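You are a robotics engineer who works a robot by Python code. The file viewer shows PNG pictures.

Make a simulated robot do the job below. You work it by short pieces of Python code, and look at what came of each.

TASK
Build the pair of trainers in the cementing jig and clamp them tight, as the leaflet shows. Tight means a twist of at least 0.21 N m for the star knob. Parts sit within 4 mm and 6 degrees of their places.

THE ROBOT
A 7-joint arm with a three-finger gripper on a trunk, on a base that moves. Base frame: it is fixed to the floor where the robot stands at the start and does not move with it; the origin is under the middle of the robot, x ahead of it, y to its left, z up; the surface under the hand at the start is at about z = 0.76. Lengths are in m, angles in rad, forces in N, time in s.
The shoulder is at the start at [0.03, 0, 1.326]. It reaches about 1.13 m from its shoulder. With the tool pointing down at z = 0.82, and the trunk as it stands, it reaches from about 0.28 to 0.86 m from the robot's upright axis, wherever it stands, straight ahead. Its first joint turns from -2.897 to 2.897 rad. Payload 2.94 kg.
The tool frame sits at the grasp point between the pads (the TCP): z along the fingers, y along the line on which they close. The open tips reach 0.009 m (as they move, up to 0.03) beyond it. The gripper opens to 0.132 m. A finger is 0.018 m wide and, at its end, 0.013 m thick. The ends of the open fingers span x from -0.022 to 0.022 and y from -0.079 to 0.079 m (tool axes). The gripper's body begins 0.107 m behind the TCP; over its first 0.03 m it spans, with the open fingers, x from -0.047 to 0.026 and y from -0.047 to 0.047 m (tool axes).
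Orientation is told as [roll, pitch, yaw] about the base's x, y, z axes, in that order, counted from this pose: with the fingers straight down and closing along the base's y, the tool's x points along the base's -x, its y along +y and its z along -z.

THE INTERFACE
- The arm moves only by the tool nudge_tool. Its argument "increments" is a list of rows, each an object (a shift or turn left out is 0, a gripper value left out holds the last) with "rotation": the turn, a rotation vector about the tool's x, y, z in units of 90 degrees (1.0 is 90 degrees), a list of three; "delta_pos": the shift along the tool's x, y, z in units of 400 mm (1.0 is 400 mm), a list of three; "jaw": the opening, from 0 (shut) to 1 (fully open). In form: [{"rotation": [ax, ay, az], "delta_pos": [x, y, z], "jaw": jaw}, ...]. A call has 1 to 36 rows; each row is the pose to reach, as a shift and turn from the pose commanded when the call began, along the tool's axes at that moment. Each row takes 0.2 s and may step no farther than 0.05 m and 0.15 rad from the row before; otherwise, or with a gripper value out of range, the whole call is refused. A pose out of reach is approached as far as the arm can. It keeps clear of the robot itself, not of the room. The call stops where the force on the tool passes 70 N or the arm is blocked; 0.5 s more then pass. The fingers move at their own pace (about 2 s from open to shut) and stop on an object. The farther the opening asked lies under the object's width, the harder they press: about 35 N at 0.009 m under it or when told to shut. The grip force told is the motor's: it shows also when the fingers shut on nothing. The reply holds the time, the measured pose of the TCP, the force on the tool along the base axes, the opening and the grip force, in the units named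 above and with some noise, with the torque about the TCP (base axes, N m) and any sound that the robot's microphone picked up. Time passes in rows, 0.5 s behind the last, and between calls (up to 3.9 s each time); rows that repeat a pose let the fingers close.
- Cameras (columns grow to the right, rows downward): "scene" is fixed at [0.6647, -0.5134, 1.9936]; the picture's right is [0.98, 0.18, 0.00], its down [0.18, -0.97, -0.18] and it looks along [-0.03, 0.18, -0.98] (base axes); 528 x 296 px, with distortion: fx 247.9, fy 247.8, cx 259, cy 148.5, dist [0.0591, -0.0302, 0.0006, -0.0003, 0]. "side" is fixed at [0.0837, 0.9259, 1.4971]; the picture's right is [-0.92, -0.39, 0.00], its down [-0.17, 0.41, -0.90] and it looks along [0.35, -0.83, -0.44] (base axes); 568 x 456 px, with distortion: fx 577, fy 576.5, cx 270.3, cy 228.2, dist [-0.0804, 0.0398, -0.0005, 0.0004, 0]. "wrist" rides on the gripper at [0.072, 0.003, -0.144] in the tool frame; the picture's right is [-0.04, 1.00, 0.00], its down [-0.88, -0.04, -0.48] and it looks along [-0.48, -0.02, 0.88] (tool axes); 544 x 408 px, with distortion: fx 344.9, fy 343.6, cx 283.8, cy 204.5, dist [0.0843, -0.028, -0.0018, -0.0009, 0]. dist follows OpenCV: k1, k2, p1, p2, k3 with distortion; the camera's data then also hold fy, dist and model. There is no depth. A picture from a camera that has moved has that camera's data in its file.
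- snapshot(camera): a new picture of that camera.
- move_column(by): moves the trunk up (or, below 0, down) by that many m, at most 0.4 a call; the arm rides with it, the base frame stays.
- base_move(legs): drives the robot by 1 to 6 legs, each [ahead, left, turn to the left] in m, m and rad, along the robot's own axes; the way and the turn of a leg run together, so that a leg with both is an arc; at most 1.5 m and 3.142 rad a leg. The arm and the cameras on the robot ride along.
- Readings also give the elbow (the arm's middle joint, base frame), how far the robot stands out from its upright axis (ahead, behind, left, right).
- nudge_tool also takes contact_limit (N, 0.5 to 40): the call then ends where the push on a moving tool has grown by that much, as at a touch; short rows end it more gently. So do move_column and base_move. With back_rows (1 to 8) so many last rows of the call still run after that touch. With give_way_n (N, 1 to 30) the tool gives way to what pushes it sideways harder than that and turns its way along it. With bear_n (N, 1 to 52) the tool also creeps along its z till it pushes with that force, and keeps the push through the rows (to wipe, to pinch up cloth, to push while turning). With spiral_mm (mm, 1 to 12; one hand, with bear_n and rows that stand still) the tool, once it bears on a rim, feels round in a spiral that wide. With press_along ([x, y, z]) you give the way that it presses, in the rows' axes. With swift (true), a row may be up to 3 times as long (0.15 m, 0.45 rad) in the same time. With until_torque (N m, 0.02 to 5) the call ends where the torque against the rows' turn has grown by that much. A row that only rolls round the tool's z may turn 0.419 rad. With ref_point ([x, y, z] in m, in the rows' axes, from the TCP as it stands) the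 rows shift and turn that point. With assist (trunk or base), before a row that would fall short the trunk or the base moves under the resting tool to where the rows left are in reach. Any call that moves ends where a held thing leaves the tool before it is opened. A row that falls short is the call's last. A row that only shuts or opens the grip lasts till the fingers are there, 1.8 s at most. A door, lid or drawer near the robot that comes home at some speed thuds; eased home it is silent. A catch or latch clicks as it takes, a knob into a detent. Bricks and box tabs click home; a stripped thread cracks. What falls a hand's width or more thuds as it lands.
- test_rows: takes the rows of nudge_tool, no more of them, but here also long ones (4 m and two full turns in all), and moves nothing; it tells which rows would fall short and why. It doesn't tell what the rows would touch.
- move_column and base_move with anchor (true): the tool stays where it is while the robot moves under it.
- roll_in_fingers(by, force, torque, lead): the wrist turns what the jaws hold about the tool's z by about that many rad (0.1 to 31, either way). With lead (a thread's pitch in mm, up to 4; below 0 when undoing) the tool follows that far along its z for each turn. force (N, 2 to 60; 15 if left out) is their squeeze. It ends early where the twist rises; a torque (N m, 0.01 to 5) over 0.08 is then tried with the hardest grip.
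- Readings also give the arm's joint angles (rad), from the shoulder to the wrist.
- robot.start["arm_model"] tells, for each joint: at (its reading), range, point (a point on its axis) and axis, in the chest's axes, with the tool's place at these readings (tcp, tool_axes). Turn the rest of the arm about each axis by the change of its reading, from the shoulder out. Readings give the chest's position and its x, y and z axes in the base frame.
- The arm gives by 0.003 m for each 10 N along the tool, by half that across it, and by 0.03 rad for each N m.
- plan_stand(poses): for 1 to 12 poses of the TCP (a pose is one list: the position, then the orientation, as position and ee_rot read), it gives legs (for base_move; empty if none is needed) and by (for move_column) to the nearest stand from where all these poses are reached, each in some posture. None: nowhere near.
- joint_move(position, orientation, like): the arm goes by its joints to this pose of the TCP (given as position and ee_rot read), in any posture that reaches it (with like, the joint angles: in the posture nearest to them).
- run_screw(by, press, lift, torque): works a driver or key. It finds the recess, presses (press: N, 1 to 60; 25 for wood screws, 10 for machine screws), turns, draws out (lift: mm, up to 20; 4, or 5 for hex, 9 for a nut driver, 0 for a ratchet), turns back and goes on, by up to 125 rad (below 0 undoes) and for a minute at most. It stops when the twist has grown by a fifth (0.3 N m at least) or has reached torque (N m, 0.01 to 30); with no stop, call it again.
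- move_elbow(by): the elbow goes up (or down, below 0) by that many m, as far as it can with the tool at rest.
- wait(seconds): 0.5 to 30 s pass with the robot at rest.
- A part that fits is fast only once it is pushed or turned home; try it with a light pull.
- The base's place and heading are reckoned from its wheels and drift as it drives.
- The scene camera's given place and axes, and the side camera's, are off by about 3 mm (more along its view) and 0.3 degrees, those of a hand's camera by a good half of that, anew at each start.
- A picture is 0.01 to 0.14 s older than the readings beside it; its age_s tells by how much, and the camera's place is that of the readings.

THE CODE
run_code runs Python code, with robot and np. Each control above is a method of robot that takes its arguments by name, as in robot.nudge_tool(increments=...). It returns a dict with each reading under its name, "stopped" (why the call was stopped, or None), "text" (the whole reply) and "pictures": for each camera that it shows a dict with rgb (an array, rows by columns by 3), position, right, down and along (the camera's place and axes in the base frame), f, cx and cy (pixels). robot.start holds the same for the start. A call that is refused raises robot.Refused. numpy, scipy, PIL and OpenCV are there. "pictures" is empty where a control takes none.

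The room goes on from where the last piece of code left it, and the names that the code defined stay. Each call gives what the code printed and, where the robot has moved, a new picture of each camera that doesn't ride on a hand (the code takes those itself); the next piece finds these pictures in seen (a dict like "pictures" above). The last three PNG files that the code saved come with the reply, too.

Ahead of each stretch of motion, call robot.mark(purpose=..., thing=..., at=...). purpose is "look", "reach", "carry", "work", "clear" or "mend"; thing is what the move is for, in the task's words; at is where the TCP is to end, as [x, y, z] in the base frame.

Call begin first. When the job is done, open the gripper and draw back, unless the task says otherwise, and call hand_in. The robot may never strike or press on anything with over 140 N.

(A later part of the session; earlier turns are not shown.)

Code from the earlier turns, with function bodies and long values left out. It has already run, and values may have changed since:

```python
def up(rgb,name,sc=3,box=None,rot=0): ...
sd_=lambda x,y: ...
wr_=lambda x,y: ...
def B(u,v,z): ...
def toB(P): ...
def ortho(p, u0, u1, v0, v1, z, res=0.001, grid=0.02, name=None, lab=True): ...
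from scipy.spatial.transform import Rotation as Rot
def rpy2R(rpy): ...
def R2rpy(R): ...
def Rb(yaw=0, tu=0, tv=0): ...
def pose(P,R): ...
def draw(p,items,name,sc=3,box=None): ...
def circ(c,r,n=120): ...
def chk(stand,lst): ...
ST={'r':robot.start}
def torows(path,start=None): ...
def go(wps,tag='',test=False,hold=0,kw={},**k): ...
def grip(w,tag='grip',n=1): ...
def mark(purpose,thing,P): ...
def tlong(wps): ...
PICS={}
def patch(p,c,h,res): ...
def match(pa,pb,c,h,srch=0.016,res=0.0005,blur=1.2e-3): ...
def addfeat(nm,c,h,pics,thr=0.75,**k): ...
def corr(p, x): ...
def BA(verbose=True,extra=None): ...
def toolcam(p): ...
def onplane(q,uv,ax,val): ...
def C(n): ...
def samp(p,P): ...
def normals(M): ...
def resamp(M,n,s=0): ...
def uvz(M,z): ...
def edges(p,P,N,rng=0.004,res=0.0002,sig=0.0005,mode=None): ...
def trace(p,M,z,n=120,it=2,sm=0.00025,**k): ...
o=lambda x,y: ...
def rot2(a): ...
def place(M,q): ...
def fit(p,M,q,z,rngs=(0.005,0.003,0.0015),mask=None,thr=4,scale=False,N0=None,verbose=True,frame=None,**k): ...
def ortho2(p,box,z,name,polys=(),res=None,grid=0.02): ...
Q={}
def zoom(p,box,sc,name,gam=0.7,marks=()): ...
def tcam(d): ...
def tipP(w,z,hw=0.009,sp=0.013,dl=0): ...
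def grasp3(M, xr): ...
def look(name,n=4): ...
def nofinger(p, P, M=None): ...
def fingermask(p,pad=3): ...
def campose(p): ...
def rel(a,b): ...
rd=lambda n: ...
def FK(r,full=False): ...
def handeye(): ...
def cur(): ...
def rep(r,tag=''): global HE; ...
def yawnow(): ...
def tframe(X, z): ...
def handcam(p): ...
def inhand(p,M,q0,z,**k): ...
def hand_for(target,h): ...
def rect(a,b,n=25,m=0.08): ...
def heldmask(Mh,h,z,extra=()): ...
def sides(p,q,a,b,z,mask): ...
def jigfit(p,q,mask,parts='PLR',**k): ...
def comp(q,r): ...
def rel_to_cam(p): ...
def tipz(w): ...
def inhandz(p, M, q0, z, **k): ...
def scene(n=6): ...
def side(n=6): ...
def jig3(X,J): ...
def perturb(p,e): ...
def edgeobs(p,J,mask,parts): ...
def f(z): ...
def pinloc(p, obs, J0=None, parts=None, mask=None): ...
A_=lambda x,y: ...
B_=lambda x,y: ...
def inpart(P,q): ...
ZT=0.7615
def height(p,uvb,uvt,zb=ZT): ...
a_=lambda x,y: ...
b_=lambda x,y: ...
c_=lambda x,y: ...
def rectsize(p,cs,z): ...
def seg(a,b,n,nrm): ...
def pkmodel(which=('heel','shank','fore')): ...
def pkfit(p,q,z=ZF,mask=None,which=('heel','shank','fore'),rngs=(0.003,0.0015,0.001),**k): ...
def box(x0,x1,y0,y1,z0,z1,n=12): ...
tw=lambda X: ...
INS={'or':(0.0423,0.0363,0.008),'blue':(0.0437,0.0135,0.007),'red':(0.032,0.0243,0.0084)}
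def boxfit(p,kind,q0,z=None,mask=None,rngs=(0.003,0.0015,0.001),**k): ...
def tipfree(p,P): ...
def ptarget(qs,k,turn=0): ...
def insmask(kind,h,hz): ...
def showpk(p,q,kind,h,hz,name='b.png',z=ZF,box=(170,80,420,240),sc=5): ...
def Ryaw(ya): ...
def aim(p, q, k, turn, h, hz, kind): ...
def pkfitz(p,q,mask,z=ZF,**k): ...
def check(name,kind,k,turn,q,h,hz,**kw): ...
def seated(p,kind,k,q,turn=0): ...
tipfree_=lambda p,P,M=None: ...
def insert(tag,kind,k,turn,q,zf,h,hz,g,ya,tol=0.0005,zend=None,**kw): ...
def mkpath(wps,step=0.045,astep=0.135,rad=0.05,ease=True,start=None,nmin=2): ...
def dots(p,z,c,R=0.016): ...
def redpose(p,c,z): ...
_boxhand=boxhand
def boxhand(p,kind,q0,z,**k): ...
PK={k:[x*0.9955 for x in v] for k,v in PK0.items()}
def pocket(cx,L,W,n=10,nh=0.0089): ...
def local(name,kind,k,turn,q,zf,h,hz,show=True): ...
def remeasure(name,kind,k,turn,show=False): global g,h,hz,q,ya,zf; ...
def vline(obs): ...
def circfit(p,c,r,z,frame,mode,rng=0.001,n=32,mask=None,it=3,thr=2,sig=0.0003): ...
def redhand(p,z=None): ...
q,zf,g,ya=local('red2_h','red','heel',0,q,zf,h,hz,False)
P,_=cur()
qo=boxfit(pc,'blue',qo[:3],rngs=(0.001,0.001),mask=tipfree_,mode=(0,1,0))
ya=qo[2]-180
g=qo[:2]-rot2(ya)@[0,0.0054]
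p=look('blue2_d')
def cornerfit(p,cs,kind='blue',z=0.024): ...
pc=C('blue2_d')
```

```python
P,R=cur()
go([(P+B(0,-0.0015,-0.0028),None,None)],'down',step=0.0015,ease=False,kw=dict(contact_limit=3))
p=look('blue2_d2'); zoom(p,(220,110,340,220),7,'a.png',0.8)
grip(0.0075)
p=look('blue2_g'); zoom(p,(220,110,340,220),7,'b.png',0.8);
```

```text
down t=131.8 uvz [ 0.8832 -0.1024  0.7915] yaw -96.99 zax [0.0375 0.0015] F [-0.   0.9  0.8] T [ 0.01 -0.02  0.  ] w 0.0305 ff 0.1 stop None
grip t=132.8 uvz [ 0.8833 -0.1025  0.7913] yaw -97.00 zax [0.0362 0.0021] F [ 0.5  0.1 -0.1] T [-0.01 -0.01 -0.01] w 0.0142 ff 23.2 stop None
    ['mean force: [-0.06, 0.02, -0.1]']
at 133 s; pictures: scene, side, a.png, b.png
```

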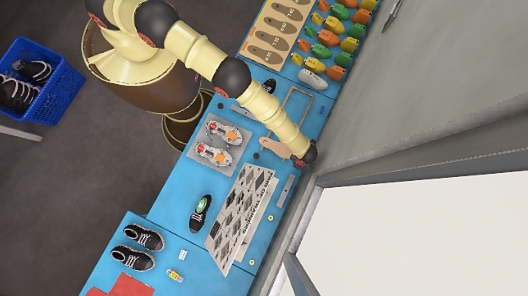

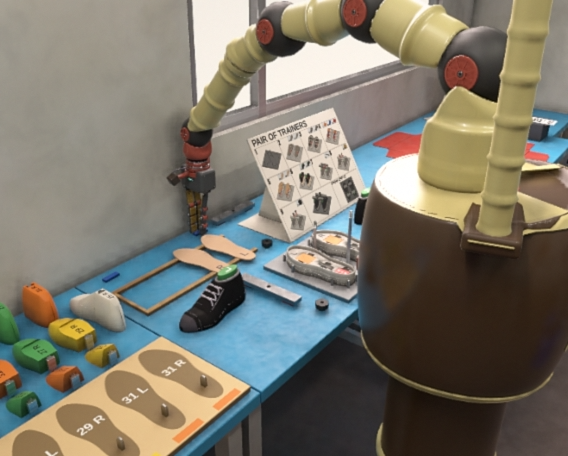

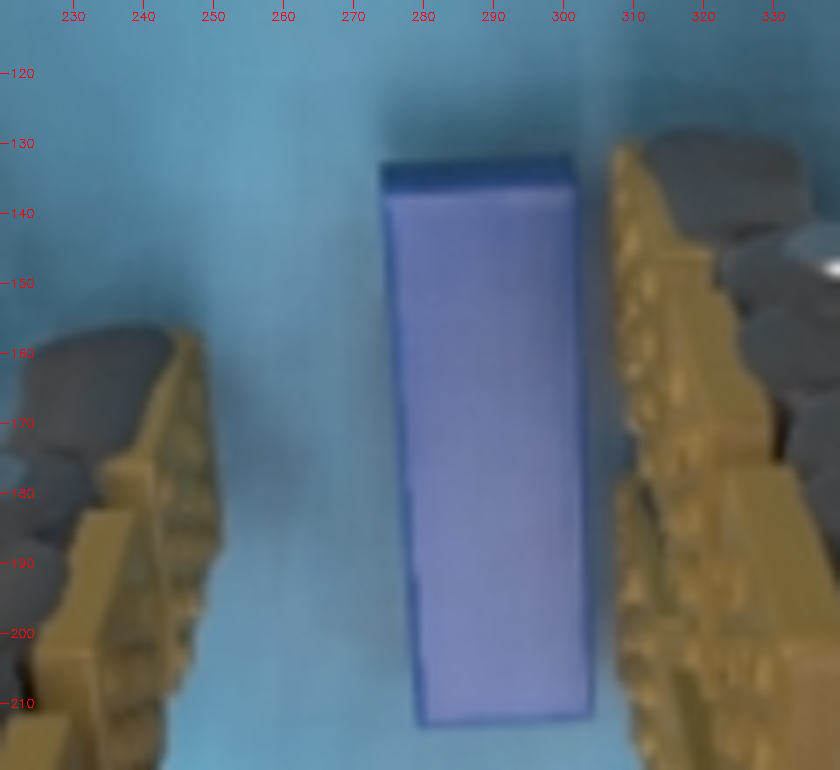

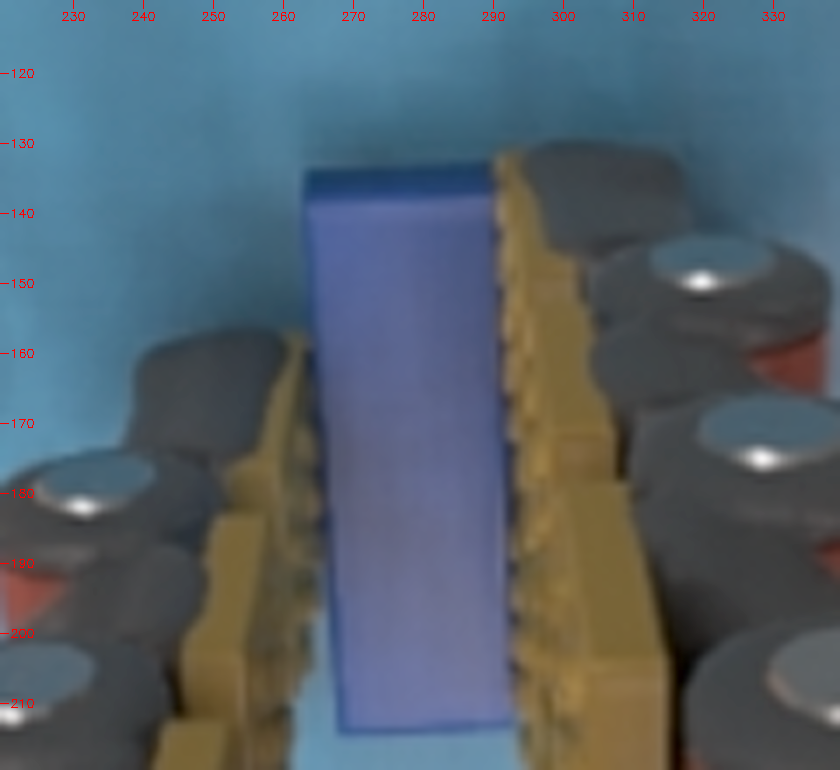

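```python
INS['blue']=(0.0435,0.014,0.0072)
h,hz=cornerfit(PICS['blue2_g'],[(263,138.4),(290.5,137.4),(293,213.4),(267.6,214.6)])
g,ya=hand_for(ptarget(Q['shoeR'],'shank',0),h); print(g,ya)
P,_=cur(); mark('carry','blue shank',B(*g,0.823))
go([(P+B(-0.006,0,0.05),None,None),(B(0.78,-0.09,0.93),Rb(-70),None),(B(0.53,-0.13,0.985),Rb(ya),None),(B(g[0],g[1],0.985),Rb(ya),None),(B(g[0],g[1],0.838),Rb(ya),None)],'hover',rad=[0.025,0.05,0.04,0.025])
p=look('blue2_h'); up(p['rgb'],'a.png',2); zoom(p,(220,100,340,230),7,'b.png',0.8);
```

```text
L 0.0440 W 0.0140 at z=0.0240 -> [0.0009 0.0003] yaw -0.39 depth 0.0222
[ 0.473  -0.2396] -0.27825957038995447
hover t=138.1 uvz [ 0.4702 -0.2359  0.8382] yaw -0.55 zax [ 0.0013 -0.0018] F [ 0.2 -0.3  0.1] T [ 0.03  0.02 -0.02] w 0.0142 ff 22.6 stop None
at 138 s; pictures: scene, side, a.png, b.png
```

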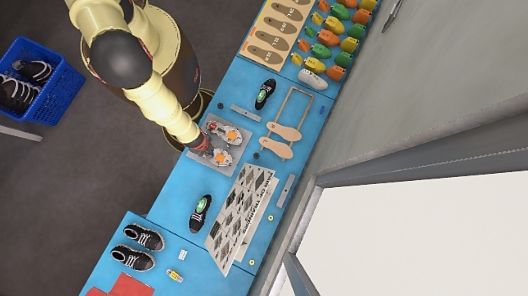

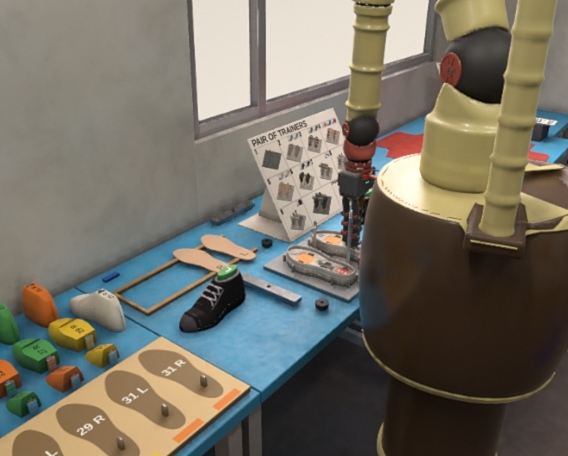

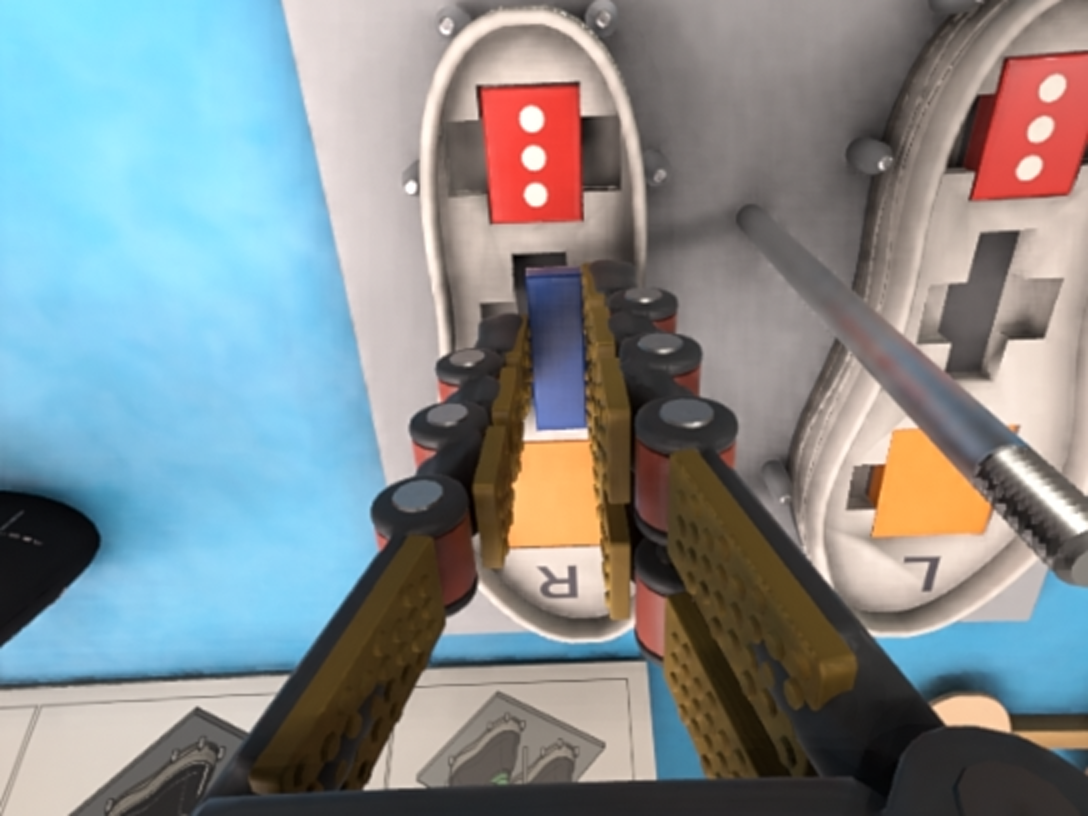

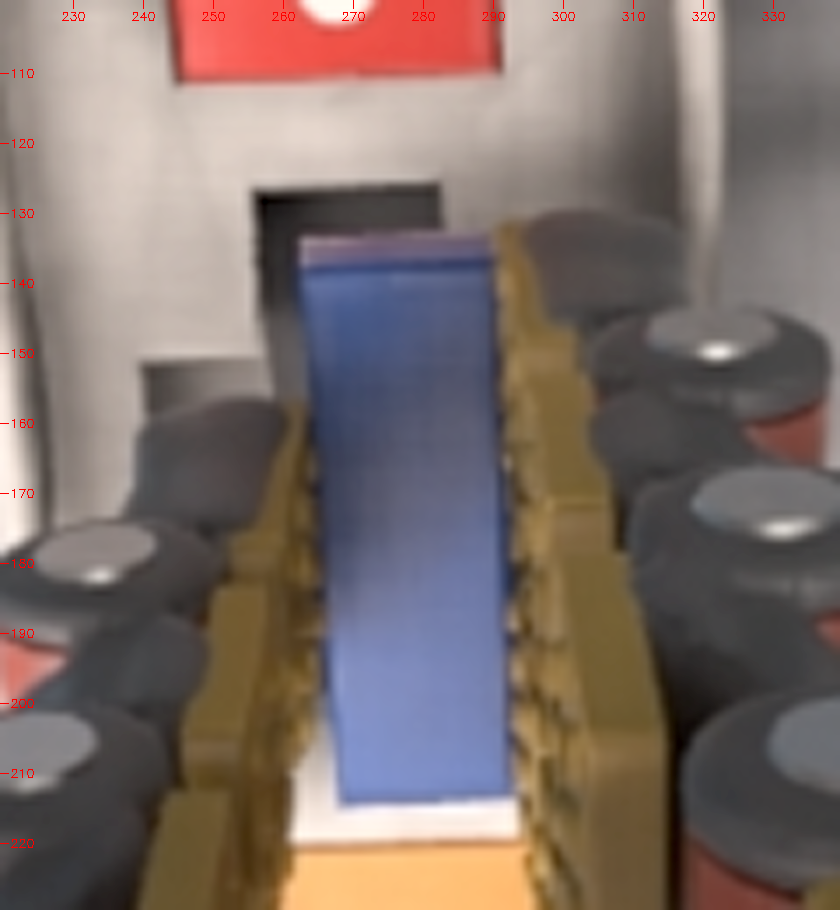

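```python
h,hz=cornerfit(PICS['blue2_h'],[(262.7,138.2),(290.3,137.2),(292.7,213.4),(267.7,214.6)])
hz+=0.0004; h[0]+=0.00017
def boxhand(p,kind,q0,z,**k):
    return (q0,z) if kind=='blue' else redhand(p,z) if kind=='red' else _boxhand(p,kind,q0,z,**k)
q,zf=pkfitz(C('blue2_h'),Q['shoeR'],insmask('blue',h,hz)); q,zf,g,ya=local('blue2_h','blue','shank',0,q,zf,h,hz,False)
showpk(C('blue2_h'),q,'blue',h,hz,z=zf,box=(205,30,345,290),sc=4,name='a.png')
```

```text
L 0.0441 W 0.0139 at z=0.0240 -> [0.0006 0.0002] yaw -0.30 depth 0.0219
  fit [ 0.4897 -0.2404 -0.623 ] n 92 inl 92 rms 0.18
  floor z 0.7948
  local blue2_h n 21 92 err mm [ 0.28 -4.32] yaw 0.43 gap 13.7 +-0.3
at 138 s; pictures: a.png
```

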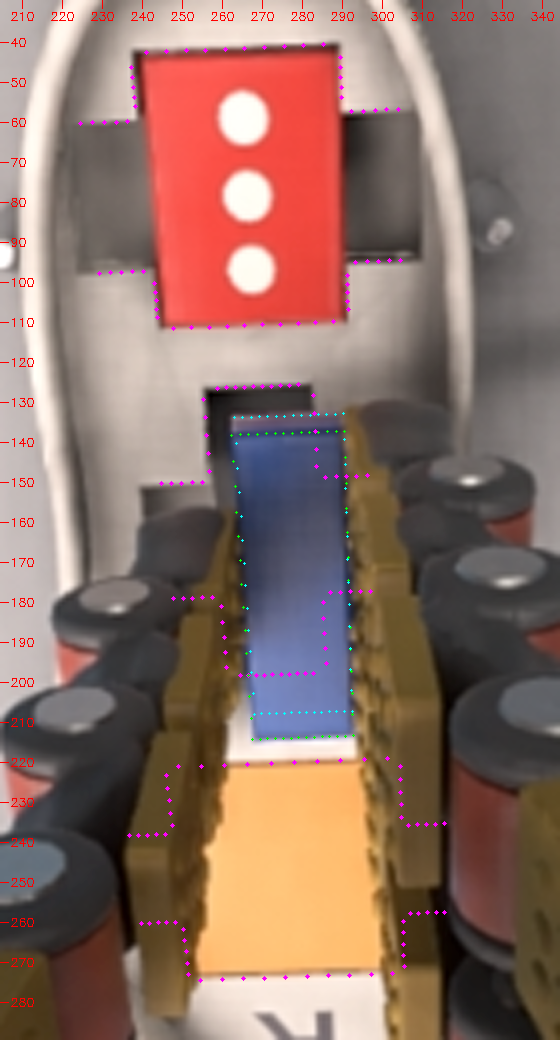

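```python
PK['shank']=[-0.0181,0.0447,0.0151]
q,zf,g,ya=local('blue2_h','blue','shank',0,q,zf,h,hz,False)
Hb=INS['blue'][2]
go([(B(g[0],g[1],zf+hz+Hb+0.0075),Ryaw(ya),None),(B(g[0],g[1],zf+hz+Hb+0.003),None,None)],'mouth',step=0.003,rad=0.001,ease=False,hold=1,kw=dict(contact_limit=2.5))
remeasure('blue2_m','blue','shank',0,False)
showpk(C('blue2_m'),q,'blue',h,hz,z=zf,box=(240,115,320,235),sc=9,name='a.png')
```

```text
local blue2_h n 21 92 err mm [ 0.54 -4.36] yaw 0.38 gap 14.0 +-0.3
mouth t=139.5 uvz [ 0.471  -0.2406  0.8266] yaw -0.03 zax [-0.0021 -0.0002] F [0.3 0.2 0.1] T [-0.03 -0.01 -0.04] w 0.0142 ff 23.6 stop None
  fit [ 0.4894 -0.2407 -0.6615] n 74 inl 74 rms 0.22
  floor z 0.7956
  local blue2_m n 3 74 err mm [-0.51 -0.04] yaw -0.33 gap 1.4 +-0.3
at 140 s; pictures: scene, side, a.png
```

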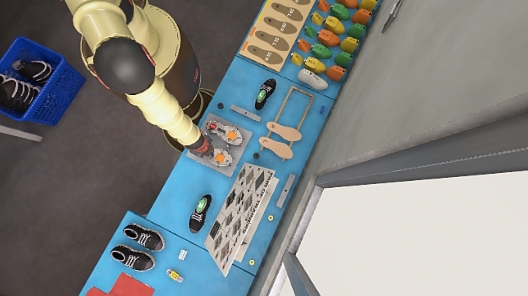

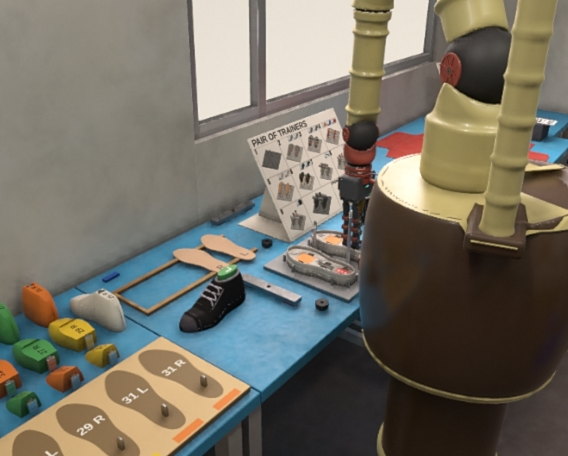

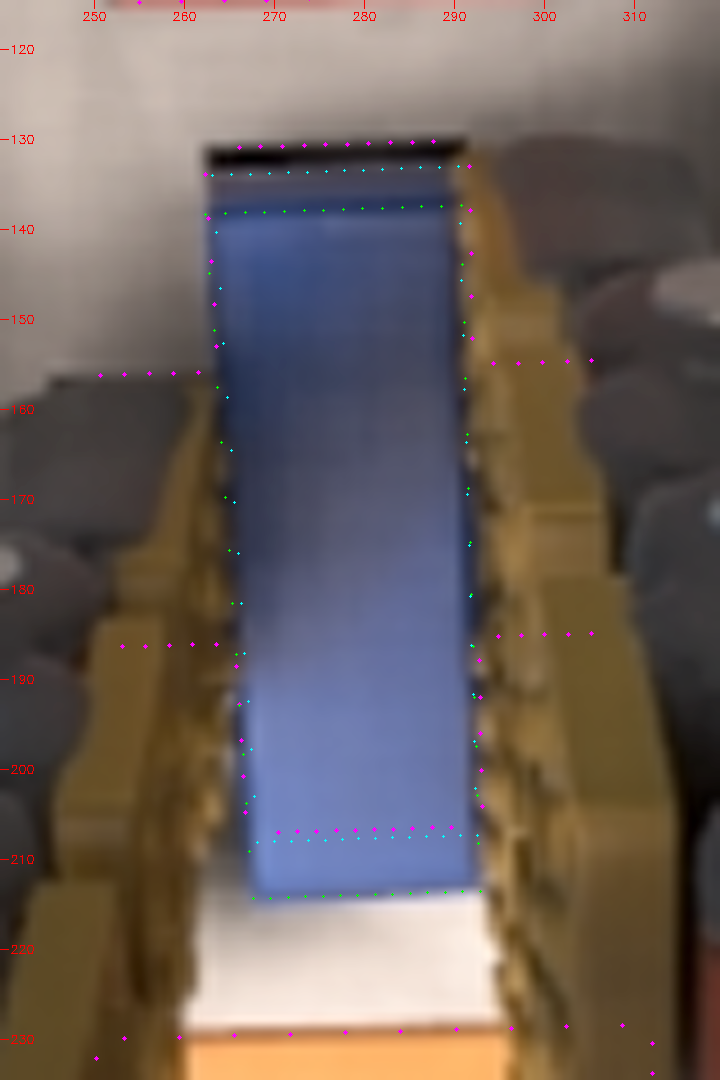

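```python
P=toB(cur()[0])
go([(B(g[0],g[1],P[2]),Ryaw(ya),None),(B(g[0],g[1],zf+0.023),None,None)],'insert',step=0.0015,rad=0,ease=False,kw=dict(contact_limit=3))
remeasure('blue2_i','blue','shank',0,False)
showpk(C('blue2_i'),q,'blue',h,hz,z=zf,box=(240,115,320,235),sc=9,name='a.png')
```

```text
insert t=141.1 uvz [ 0.4705 -0.2406  0.8239] yaw -0.55 zax [-0.0044  0.001 ] F [-0.7  1.5 -0.3] T [0.02 0.03 0.  ] w 0.0142 ff 23.0 stop stopped in row 5: the force on the tool changed by as much as was asked; the commanded pose now lies on the row's line, as far along as the tool got
    ["stopped in row 5: the force on the tool changed by as much as was asked; the commanded pose now lies on the row's line, as far along as the tool got"]
  fit [ 0.4895 -0.2399 -0.6756] n 71 inl 71 rms 0.20
  floor z 0.7968
  local blue2_i n 0 71 err mm [0.12 0.73] yaw 0.24 gap -2.4 +-0.3
at 141 s; pictures: scene, side, a.png
```

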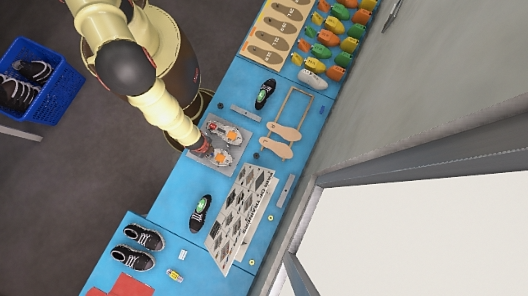

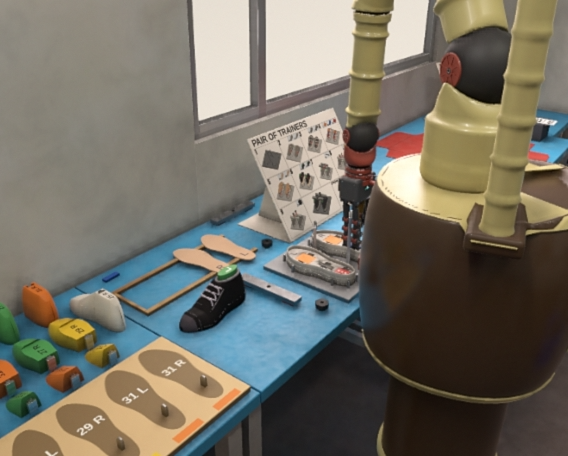

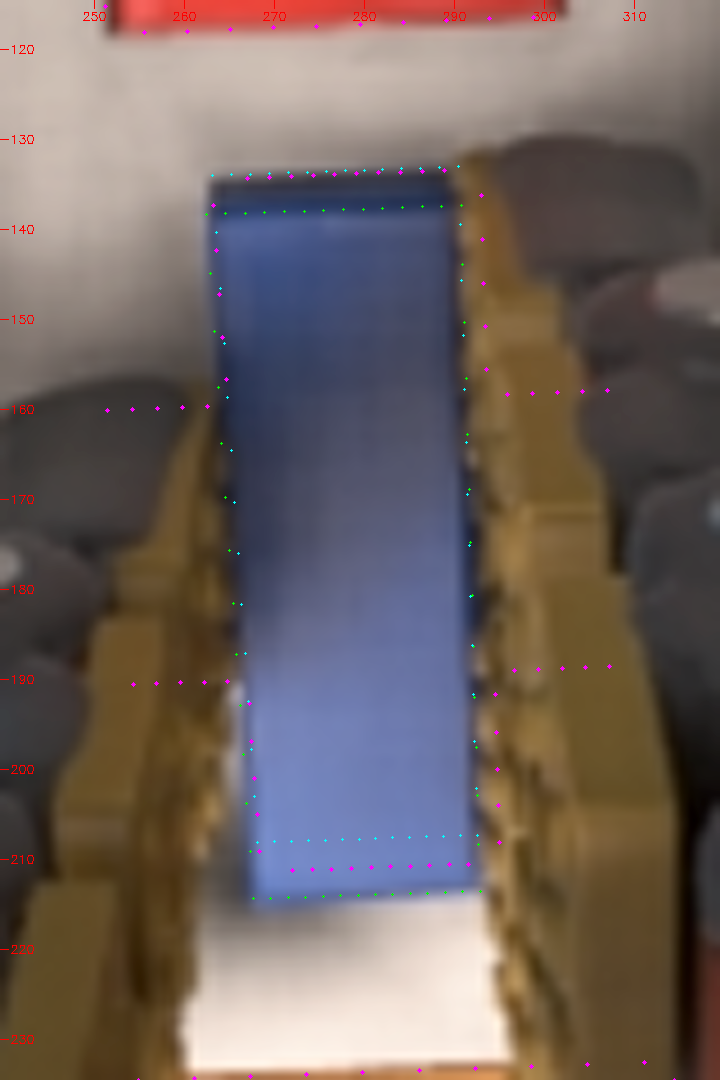

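```python
P,_=cur(); mark('clear','blue shank',P+[0,0,0.15])
grip(0.0185,'open')
p=look('blue2_o'); zoom(p,(240,115,320,235),7,'b.png',0.8)
Q['shoeR']=q.copy()
mark('reach','blue shank',B(0.882,0.209,0.792))
go([(P+[0,0,0.155],None,None),(B(0.56,-0.08,0.98),Rb(-15),0.024),(B(0.80,0.18,0.92),Rb(-87,0,-2),None),(B(0.877,0.209,0.87),Rb(-87,0,-2),None),(B(0.879,0.209,0.815),None,None)],'pre blue1',rad=[0.025,0.05,0.04,0.025])
p=look('blue1_p'); up(p['rgb'],'a.png',2); zoom(p,(240,100,330,210),8,'c.png',0.8);
```

```text
open t=142.0 uvz [ 0.4706 -0.2405  0.8243] yaw -0.54 zax [-0.0053  0.0019] F [-1.8 -0.2  2.3] T [ 0.03 -0.01  0.  ] w 0.0182 ff 0.0 stop None
    ['mean force: [-0.41, 0.18, 1.91]']
pre blue1 t=148.1 uvz [0.8782 0.2105 0.8149] yaw -86.87 zax [ 0.0422 -0.005 ] F [ 0.5  0.2 -0.6] T [0.01 0.   0.01] w 0.0242 ff 0.2 stop None
at 148 s; pictures: scene, side, b.png, a.png, c.png
```

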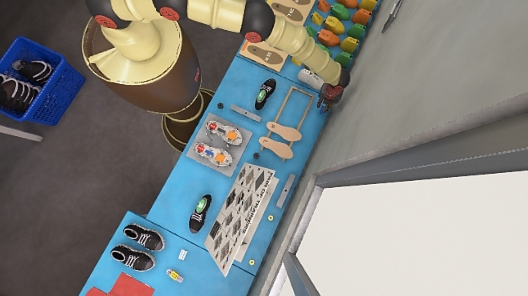

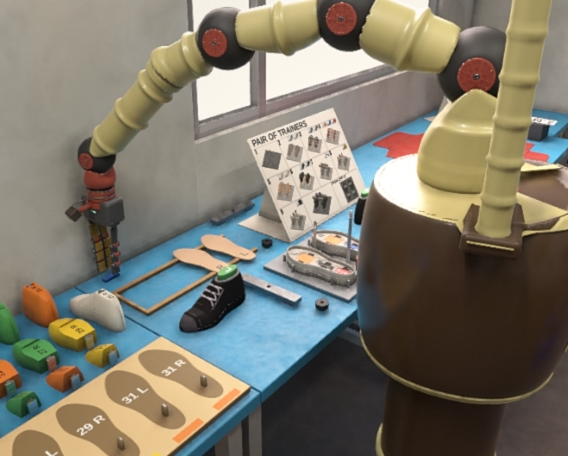

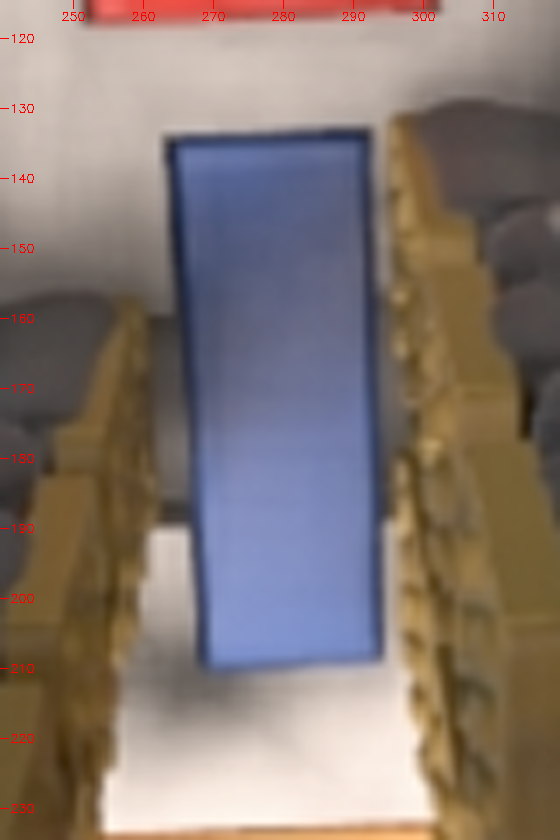

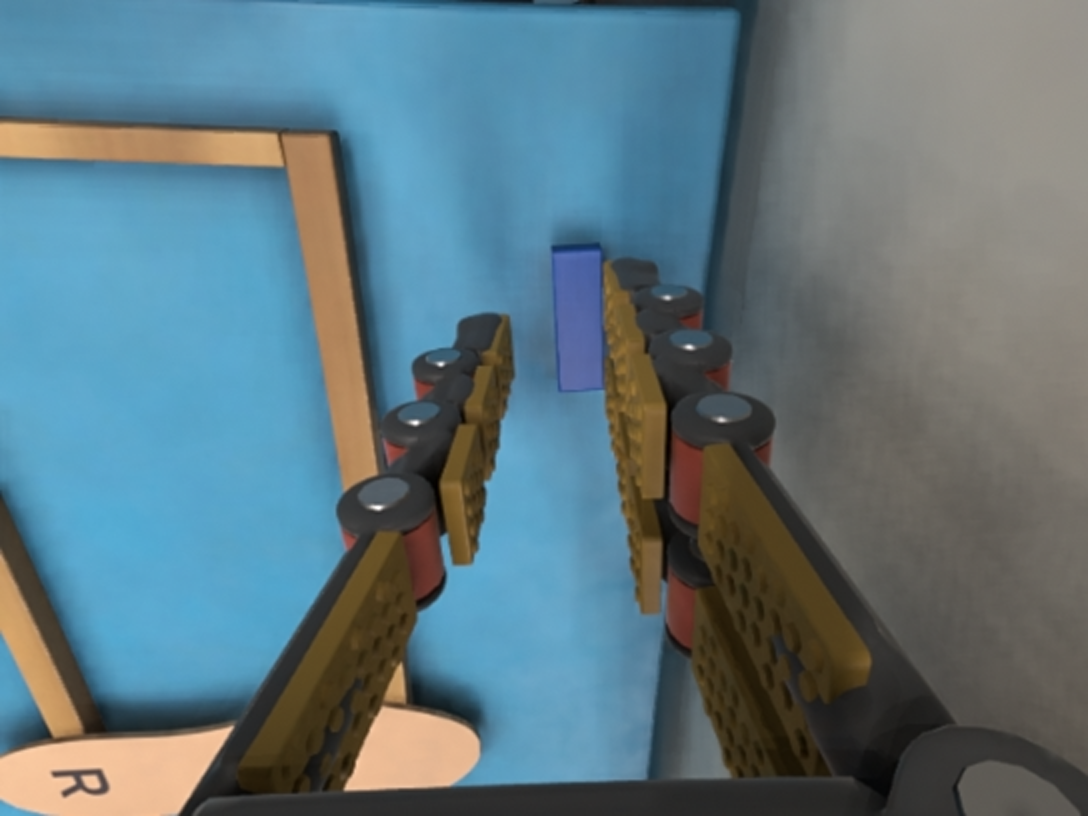

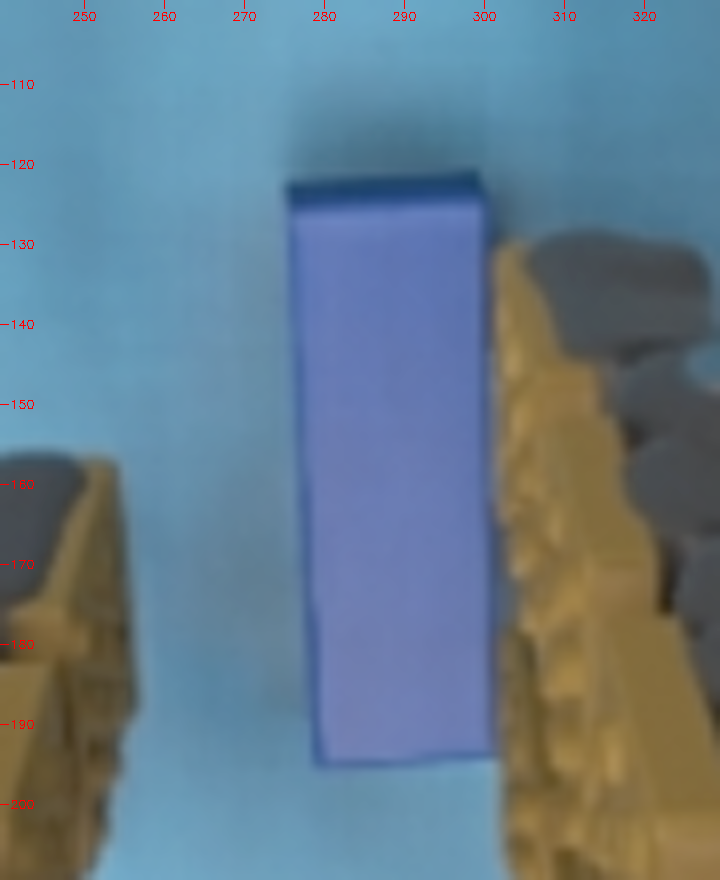

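```python
hb,zb=cornerfit(PICS['blue1_p'],[(275.4,125.9),(300.3,124.5),(301.9,194),(278.7,195.6)],z=0.045)
P,R=cur(); Pb=P+R@np.array([-hb[0],hb[1],zb]); print('shank',toB(Pb))
ztop=0.5*(Pb[2]+0.7687); R2=Rot.from_euler('z',np.radians(hb[2])).as_matrix()@R
Pt=np.r_[Pb[:2],ztop]-R2@np.array([0,0.002,0.0228]); print(toB(Pt))
go([(Pt+[0,0,0.01],R2,None),(Pt,None,None)],'down',step=0.006,rad=0.003,kw=dict(contact_limit=3))
p=look('blue1_d'); zoom(p,(240,110,330,225),7,'a.png',0.8);
```

```text
L 0.0430 W 0.0140 at z=0.0450 -> [0.0016 0.0061] yaw -0.08 depth 0.0471
shank [0.8864 0.2089 0.7681]
[0.8835 0.2089 0.7911]
down t=149.7 uvz [0.8844 0.2079 0.7911] yaw -86.96 zax [ 0.0418 -0.0061] F [ 0.8 -0.3  0.3] T [-0.   -0.02  0.03] w 0.0242 ff 0.0 stop None
at 150 s; pictures: scene, side, a.png
```

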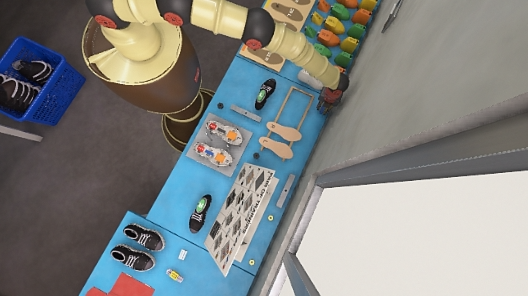

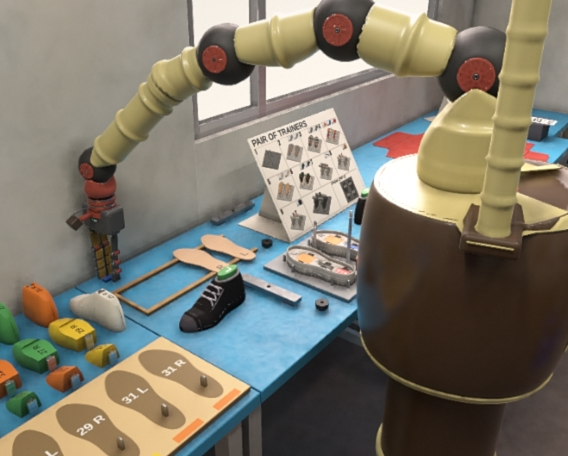

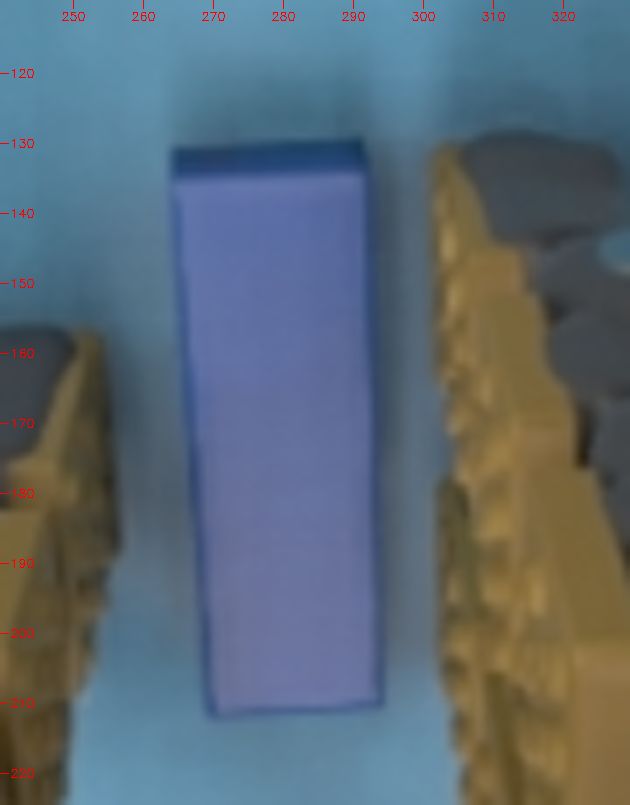

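```python
h,hz=cornerfit(PICS['blue1_d'],[(264.2,135.3),(292.3,134.2),(294.2,210.6),(269,212)])
grip(0.0075)
assert 0.012<ST['r']['grip_width']<0.017
h[1]=0.0002; h[2]=-0.3
qL=Q['shoeL']+[-0.0025,0,0]
g,ya=hand_for(ptarget(qL,'shank',0),h); print(g,ya)
P,_=cur(); mark('carry','blue shank',B(*g,0.823))
go([(P+B(-0.006,0,0.05),None,None),(B(0.78,0.14,0.915),Rb(-65),None),(B(g[0]+0.01,g[1]+0.03,0.915),Rb(ya),None),(B(g[0],g[1],0.875),Rb(ya),None),(B(g[0],g[1],0.838),Rb(ya),None)],'hover',rad=[0.025,0.05,0.04,0.02])
p=look('blue1_h'); up(p['rgb'],'a.png',2); zoom(p,(220,100,340,230),7,'b.png',0.8);
```

```text
L 0.0438 W 0.0140 at z=0.0240 -> [-0.0006  0.0011] yaw -0.41 depth 0.0228
grip t=150.7 uvz [0.8847 0.2079 0.7909] yaw -86.96 zax [ 0.041  -0.0072] F [-0.2 -0.1  0.4] T [-0.01  0.02  0.  ] w 0.014 ff 22.9 stop None
    ['mean force: [-0.16, 0.01, 0.21]']
[ 0.474  -0.1153] -0.34480380422129847
hover t=155.8 uvz [ 0.4725 -0.114   0.8363] yaw -0.33 zax [-0.0035  0.006 ] F [ 0.6  0.2 -0.4] T [ 0.03 -0.02  0.02] w 0.014 ff 23.4 stop None
at 156 s; pictures: scene, side, a.png, b.png
```

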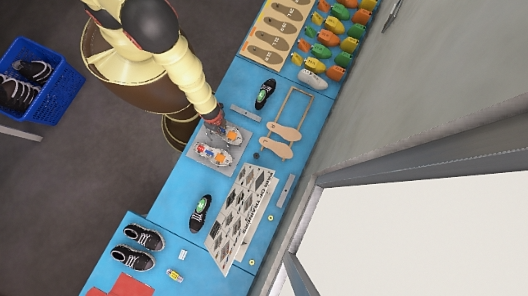

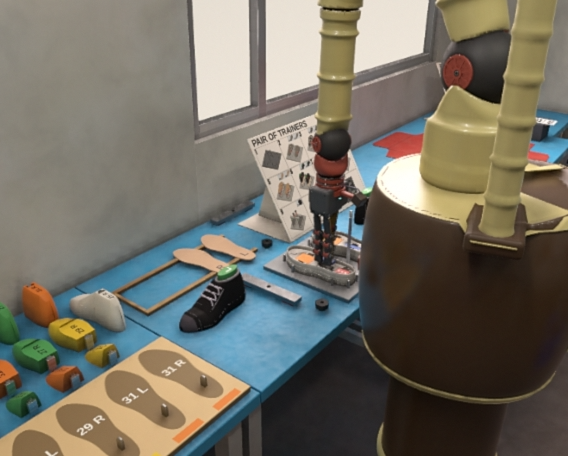

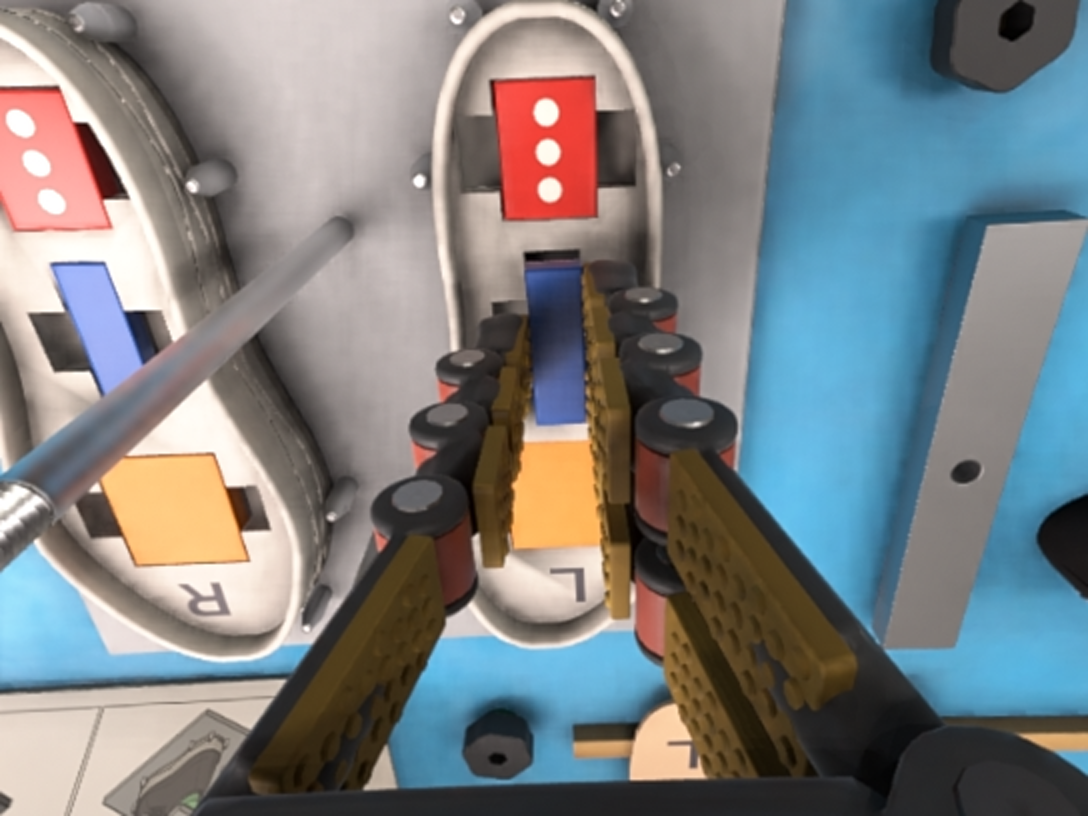

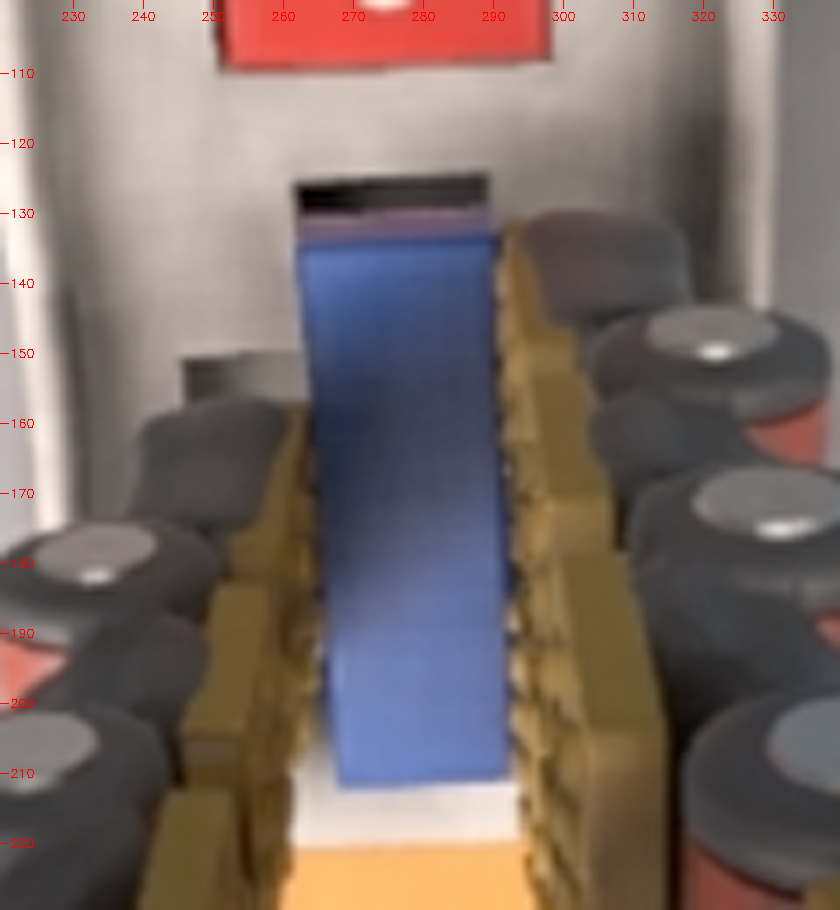

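```python
h,hz=cornerfit(PICS['blue1_h'],[(262.3,134.7),(290.3,133.6),(292.5,210.9),(267.6,212.1)])
hz+=0.0007; h[0]+=0.0003
q,zf=pkfitz(C('blue1_h'),qL,insmask('blue',h,hz)); q,zf,g,ya=local('blue1_h','blue','shank',0,q,zf,h,hz,False)
go([(B(g[0],g[1],zf+hz+Hb+0.0075),Ryaw(ya),None),(B(g[0],g[1],zf+hz+Hb+0.0035),None,None)],'mouth',step=0.003,rad=0.001,ease=False,hold=1,kw=dict(contact_limit=2.5))
remeasure('blue1_m','blue','shank',0,False)
showpk(C('blue1_m'),q,'blue',h,hz,z=zf,box=(240,115,320,235),sc=9,name='a.png')
```

```text
L 0.0442 W 0.0139 at z=0.0240 -> [-0.0014  0.0003] yaw -0.31 depth 0.0212
  fit [ 0.4907 -0.1144 -0.411 ] n 84 inl 84 rms 0.21
  floor z 0.7951
  local blue1_h n 14 84 err mm [ 1.1  -0.62] yaw 0.31 gap 11.8 +-0.3
mouth t=157.1 uvz [ 0.4747 -0.1162  0.8283] yaw 0.04 zax [-0.003   0.0055] F [ 0.5 -0.6 -0.6] T [ 0.02 -0.04  0.  ] w 0.014 ff 22.8 stop None
  fit [ 0.4919 -0.116  -0.5559] n 73 inl 73 rms 0.19
  floor z 0.7959
  local blue1_m n 3 73 err mm [0.15 0.11] yaw -0.20 gap 3.0 +-0.3
at 157 s; pictures: scene, side, a.png
```

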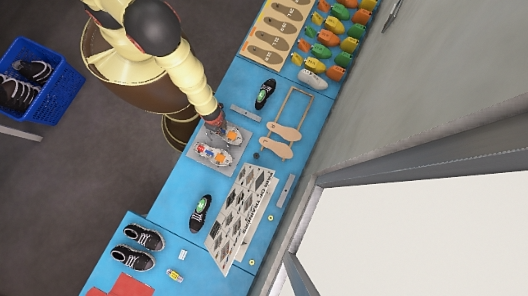

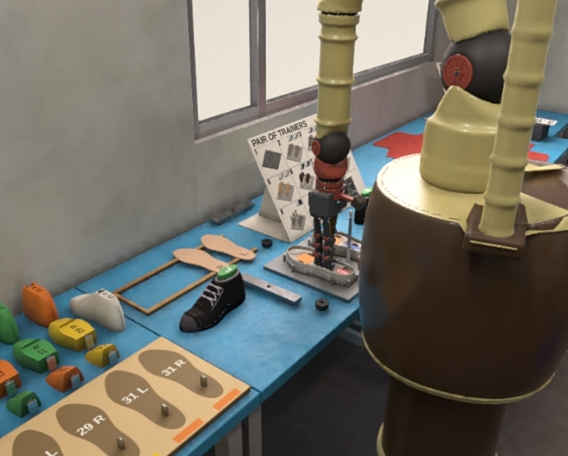

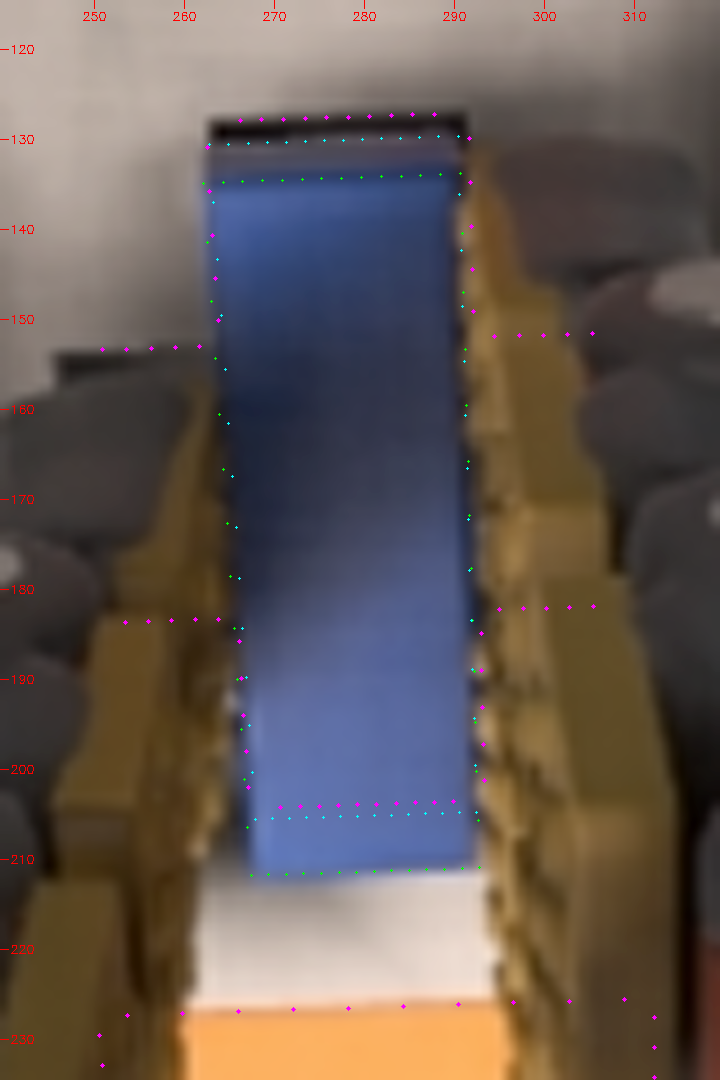

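```python
go([(B(g[0],g[1],zf+0.023),None,None)],'insert',step=0.0016,rad=0,ease=False,kw=dict(contact_limit=3))
remeasure('blue1_i','blue','shank',0,False)
showpk(C('blue1_i'),q,'blue',h,hz,z=zf,box=(240,115,320,235),sc=9,name='a.png')
```

```text
insert t=158.8 uvz [ 0.4737 -0.1156  0.8229] yaw 0.13 zax [-0.0018  0.0033] F [0.2 0.8 2. ] T [-0.03  0.04 -0.02] w 0.014 ff 23.6 stop stopped in row 6: the force on the tool changed by as much as was asked; the commanded pose now lies on the row's line, as far along as the tool got
    ["stopped in row 6: the force on the tool changed by as much as was asked; the commanded pose now lies on the row's line, as far along as the tool got"]
  fit [ 0.4907 -0.1153 -0.3611] n 74 inl 74 rms 0.20
  floor z 0.7955
  local blue1_i n 4 74 err mm [-0.05  0.01] yaw -0.24 gap -2.0 +-0.3
at 159 s; pictures: scene, side, a.png
```

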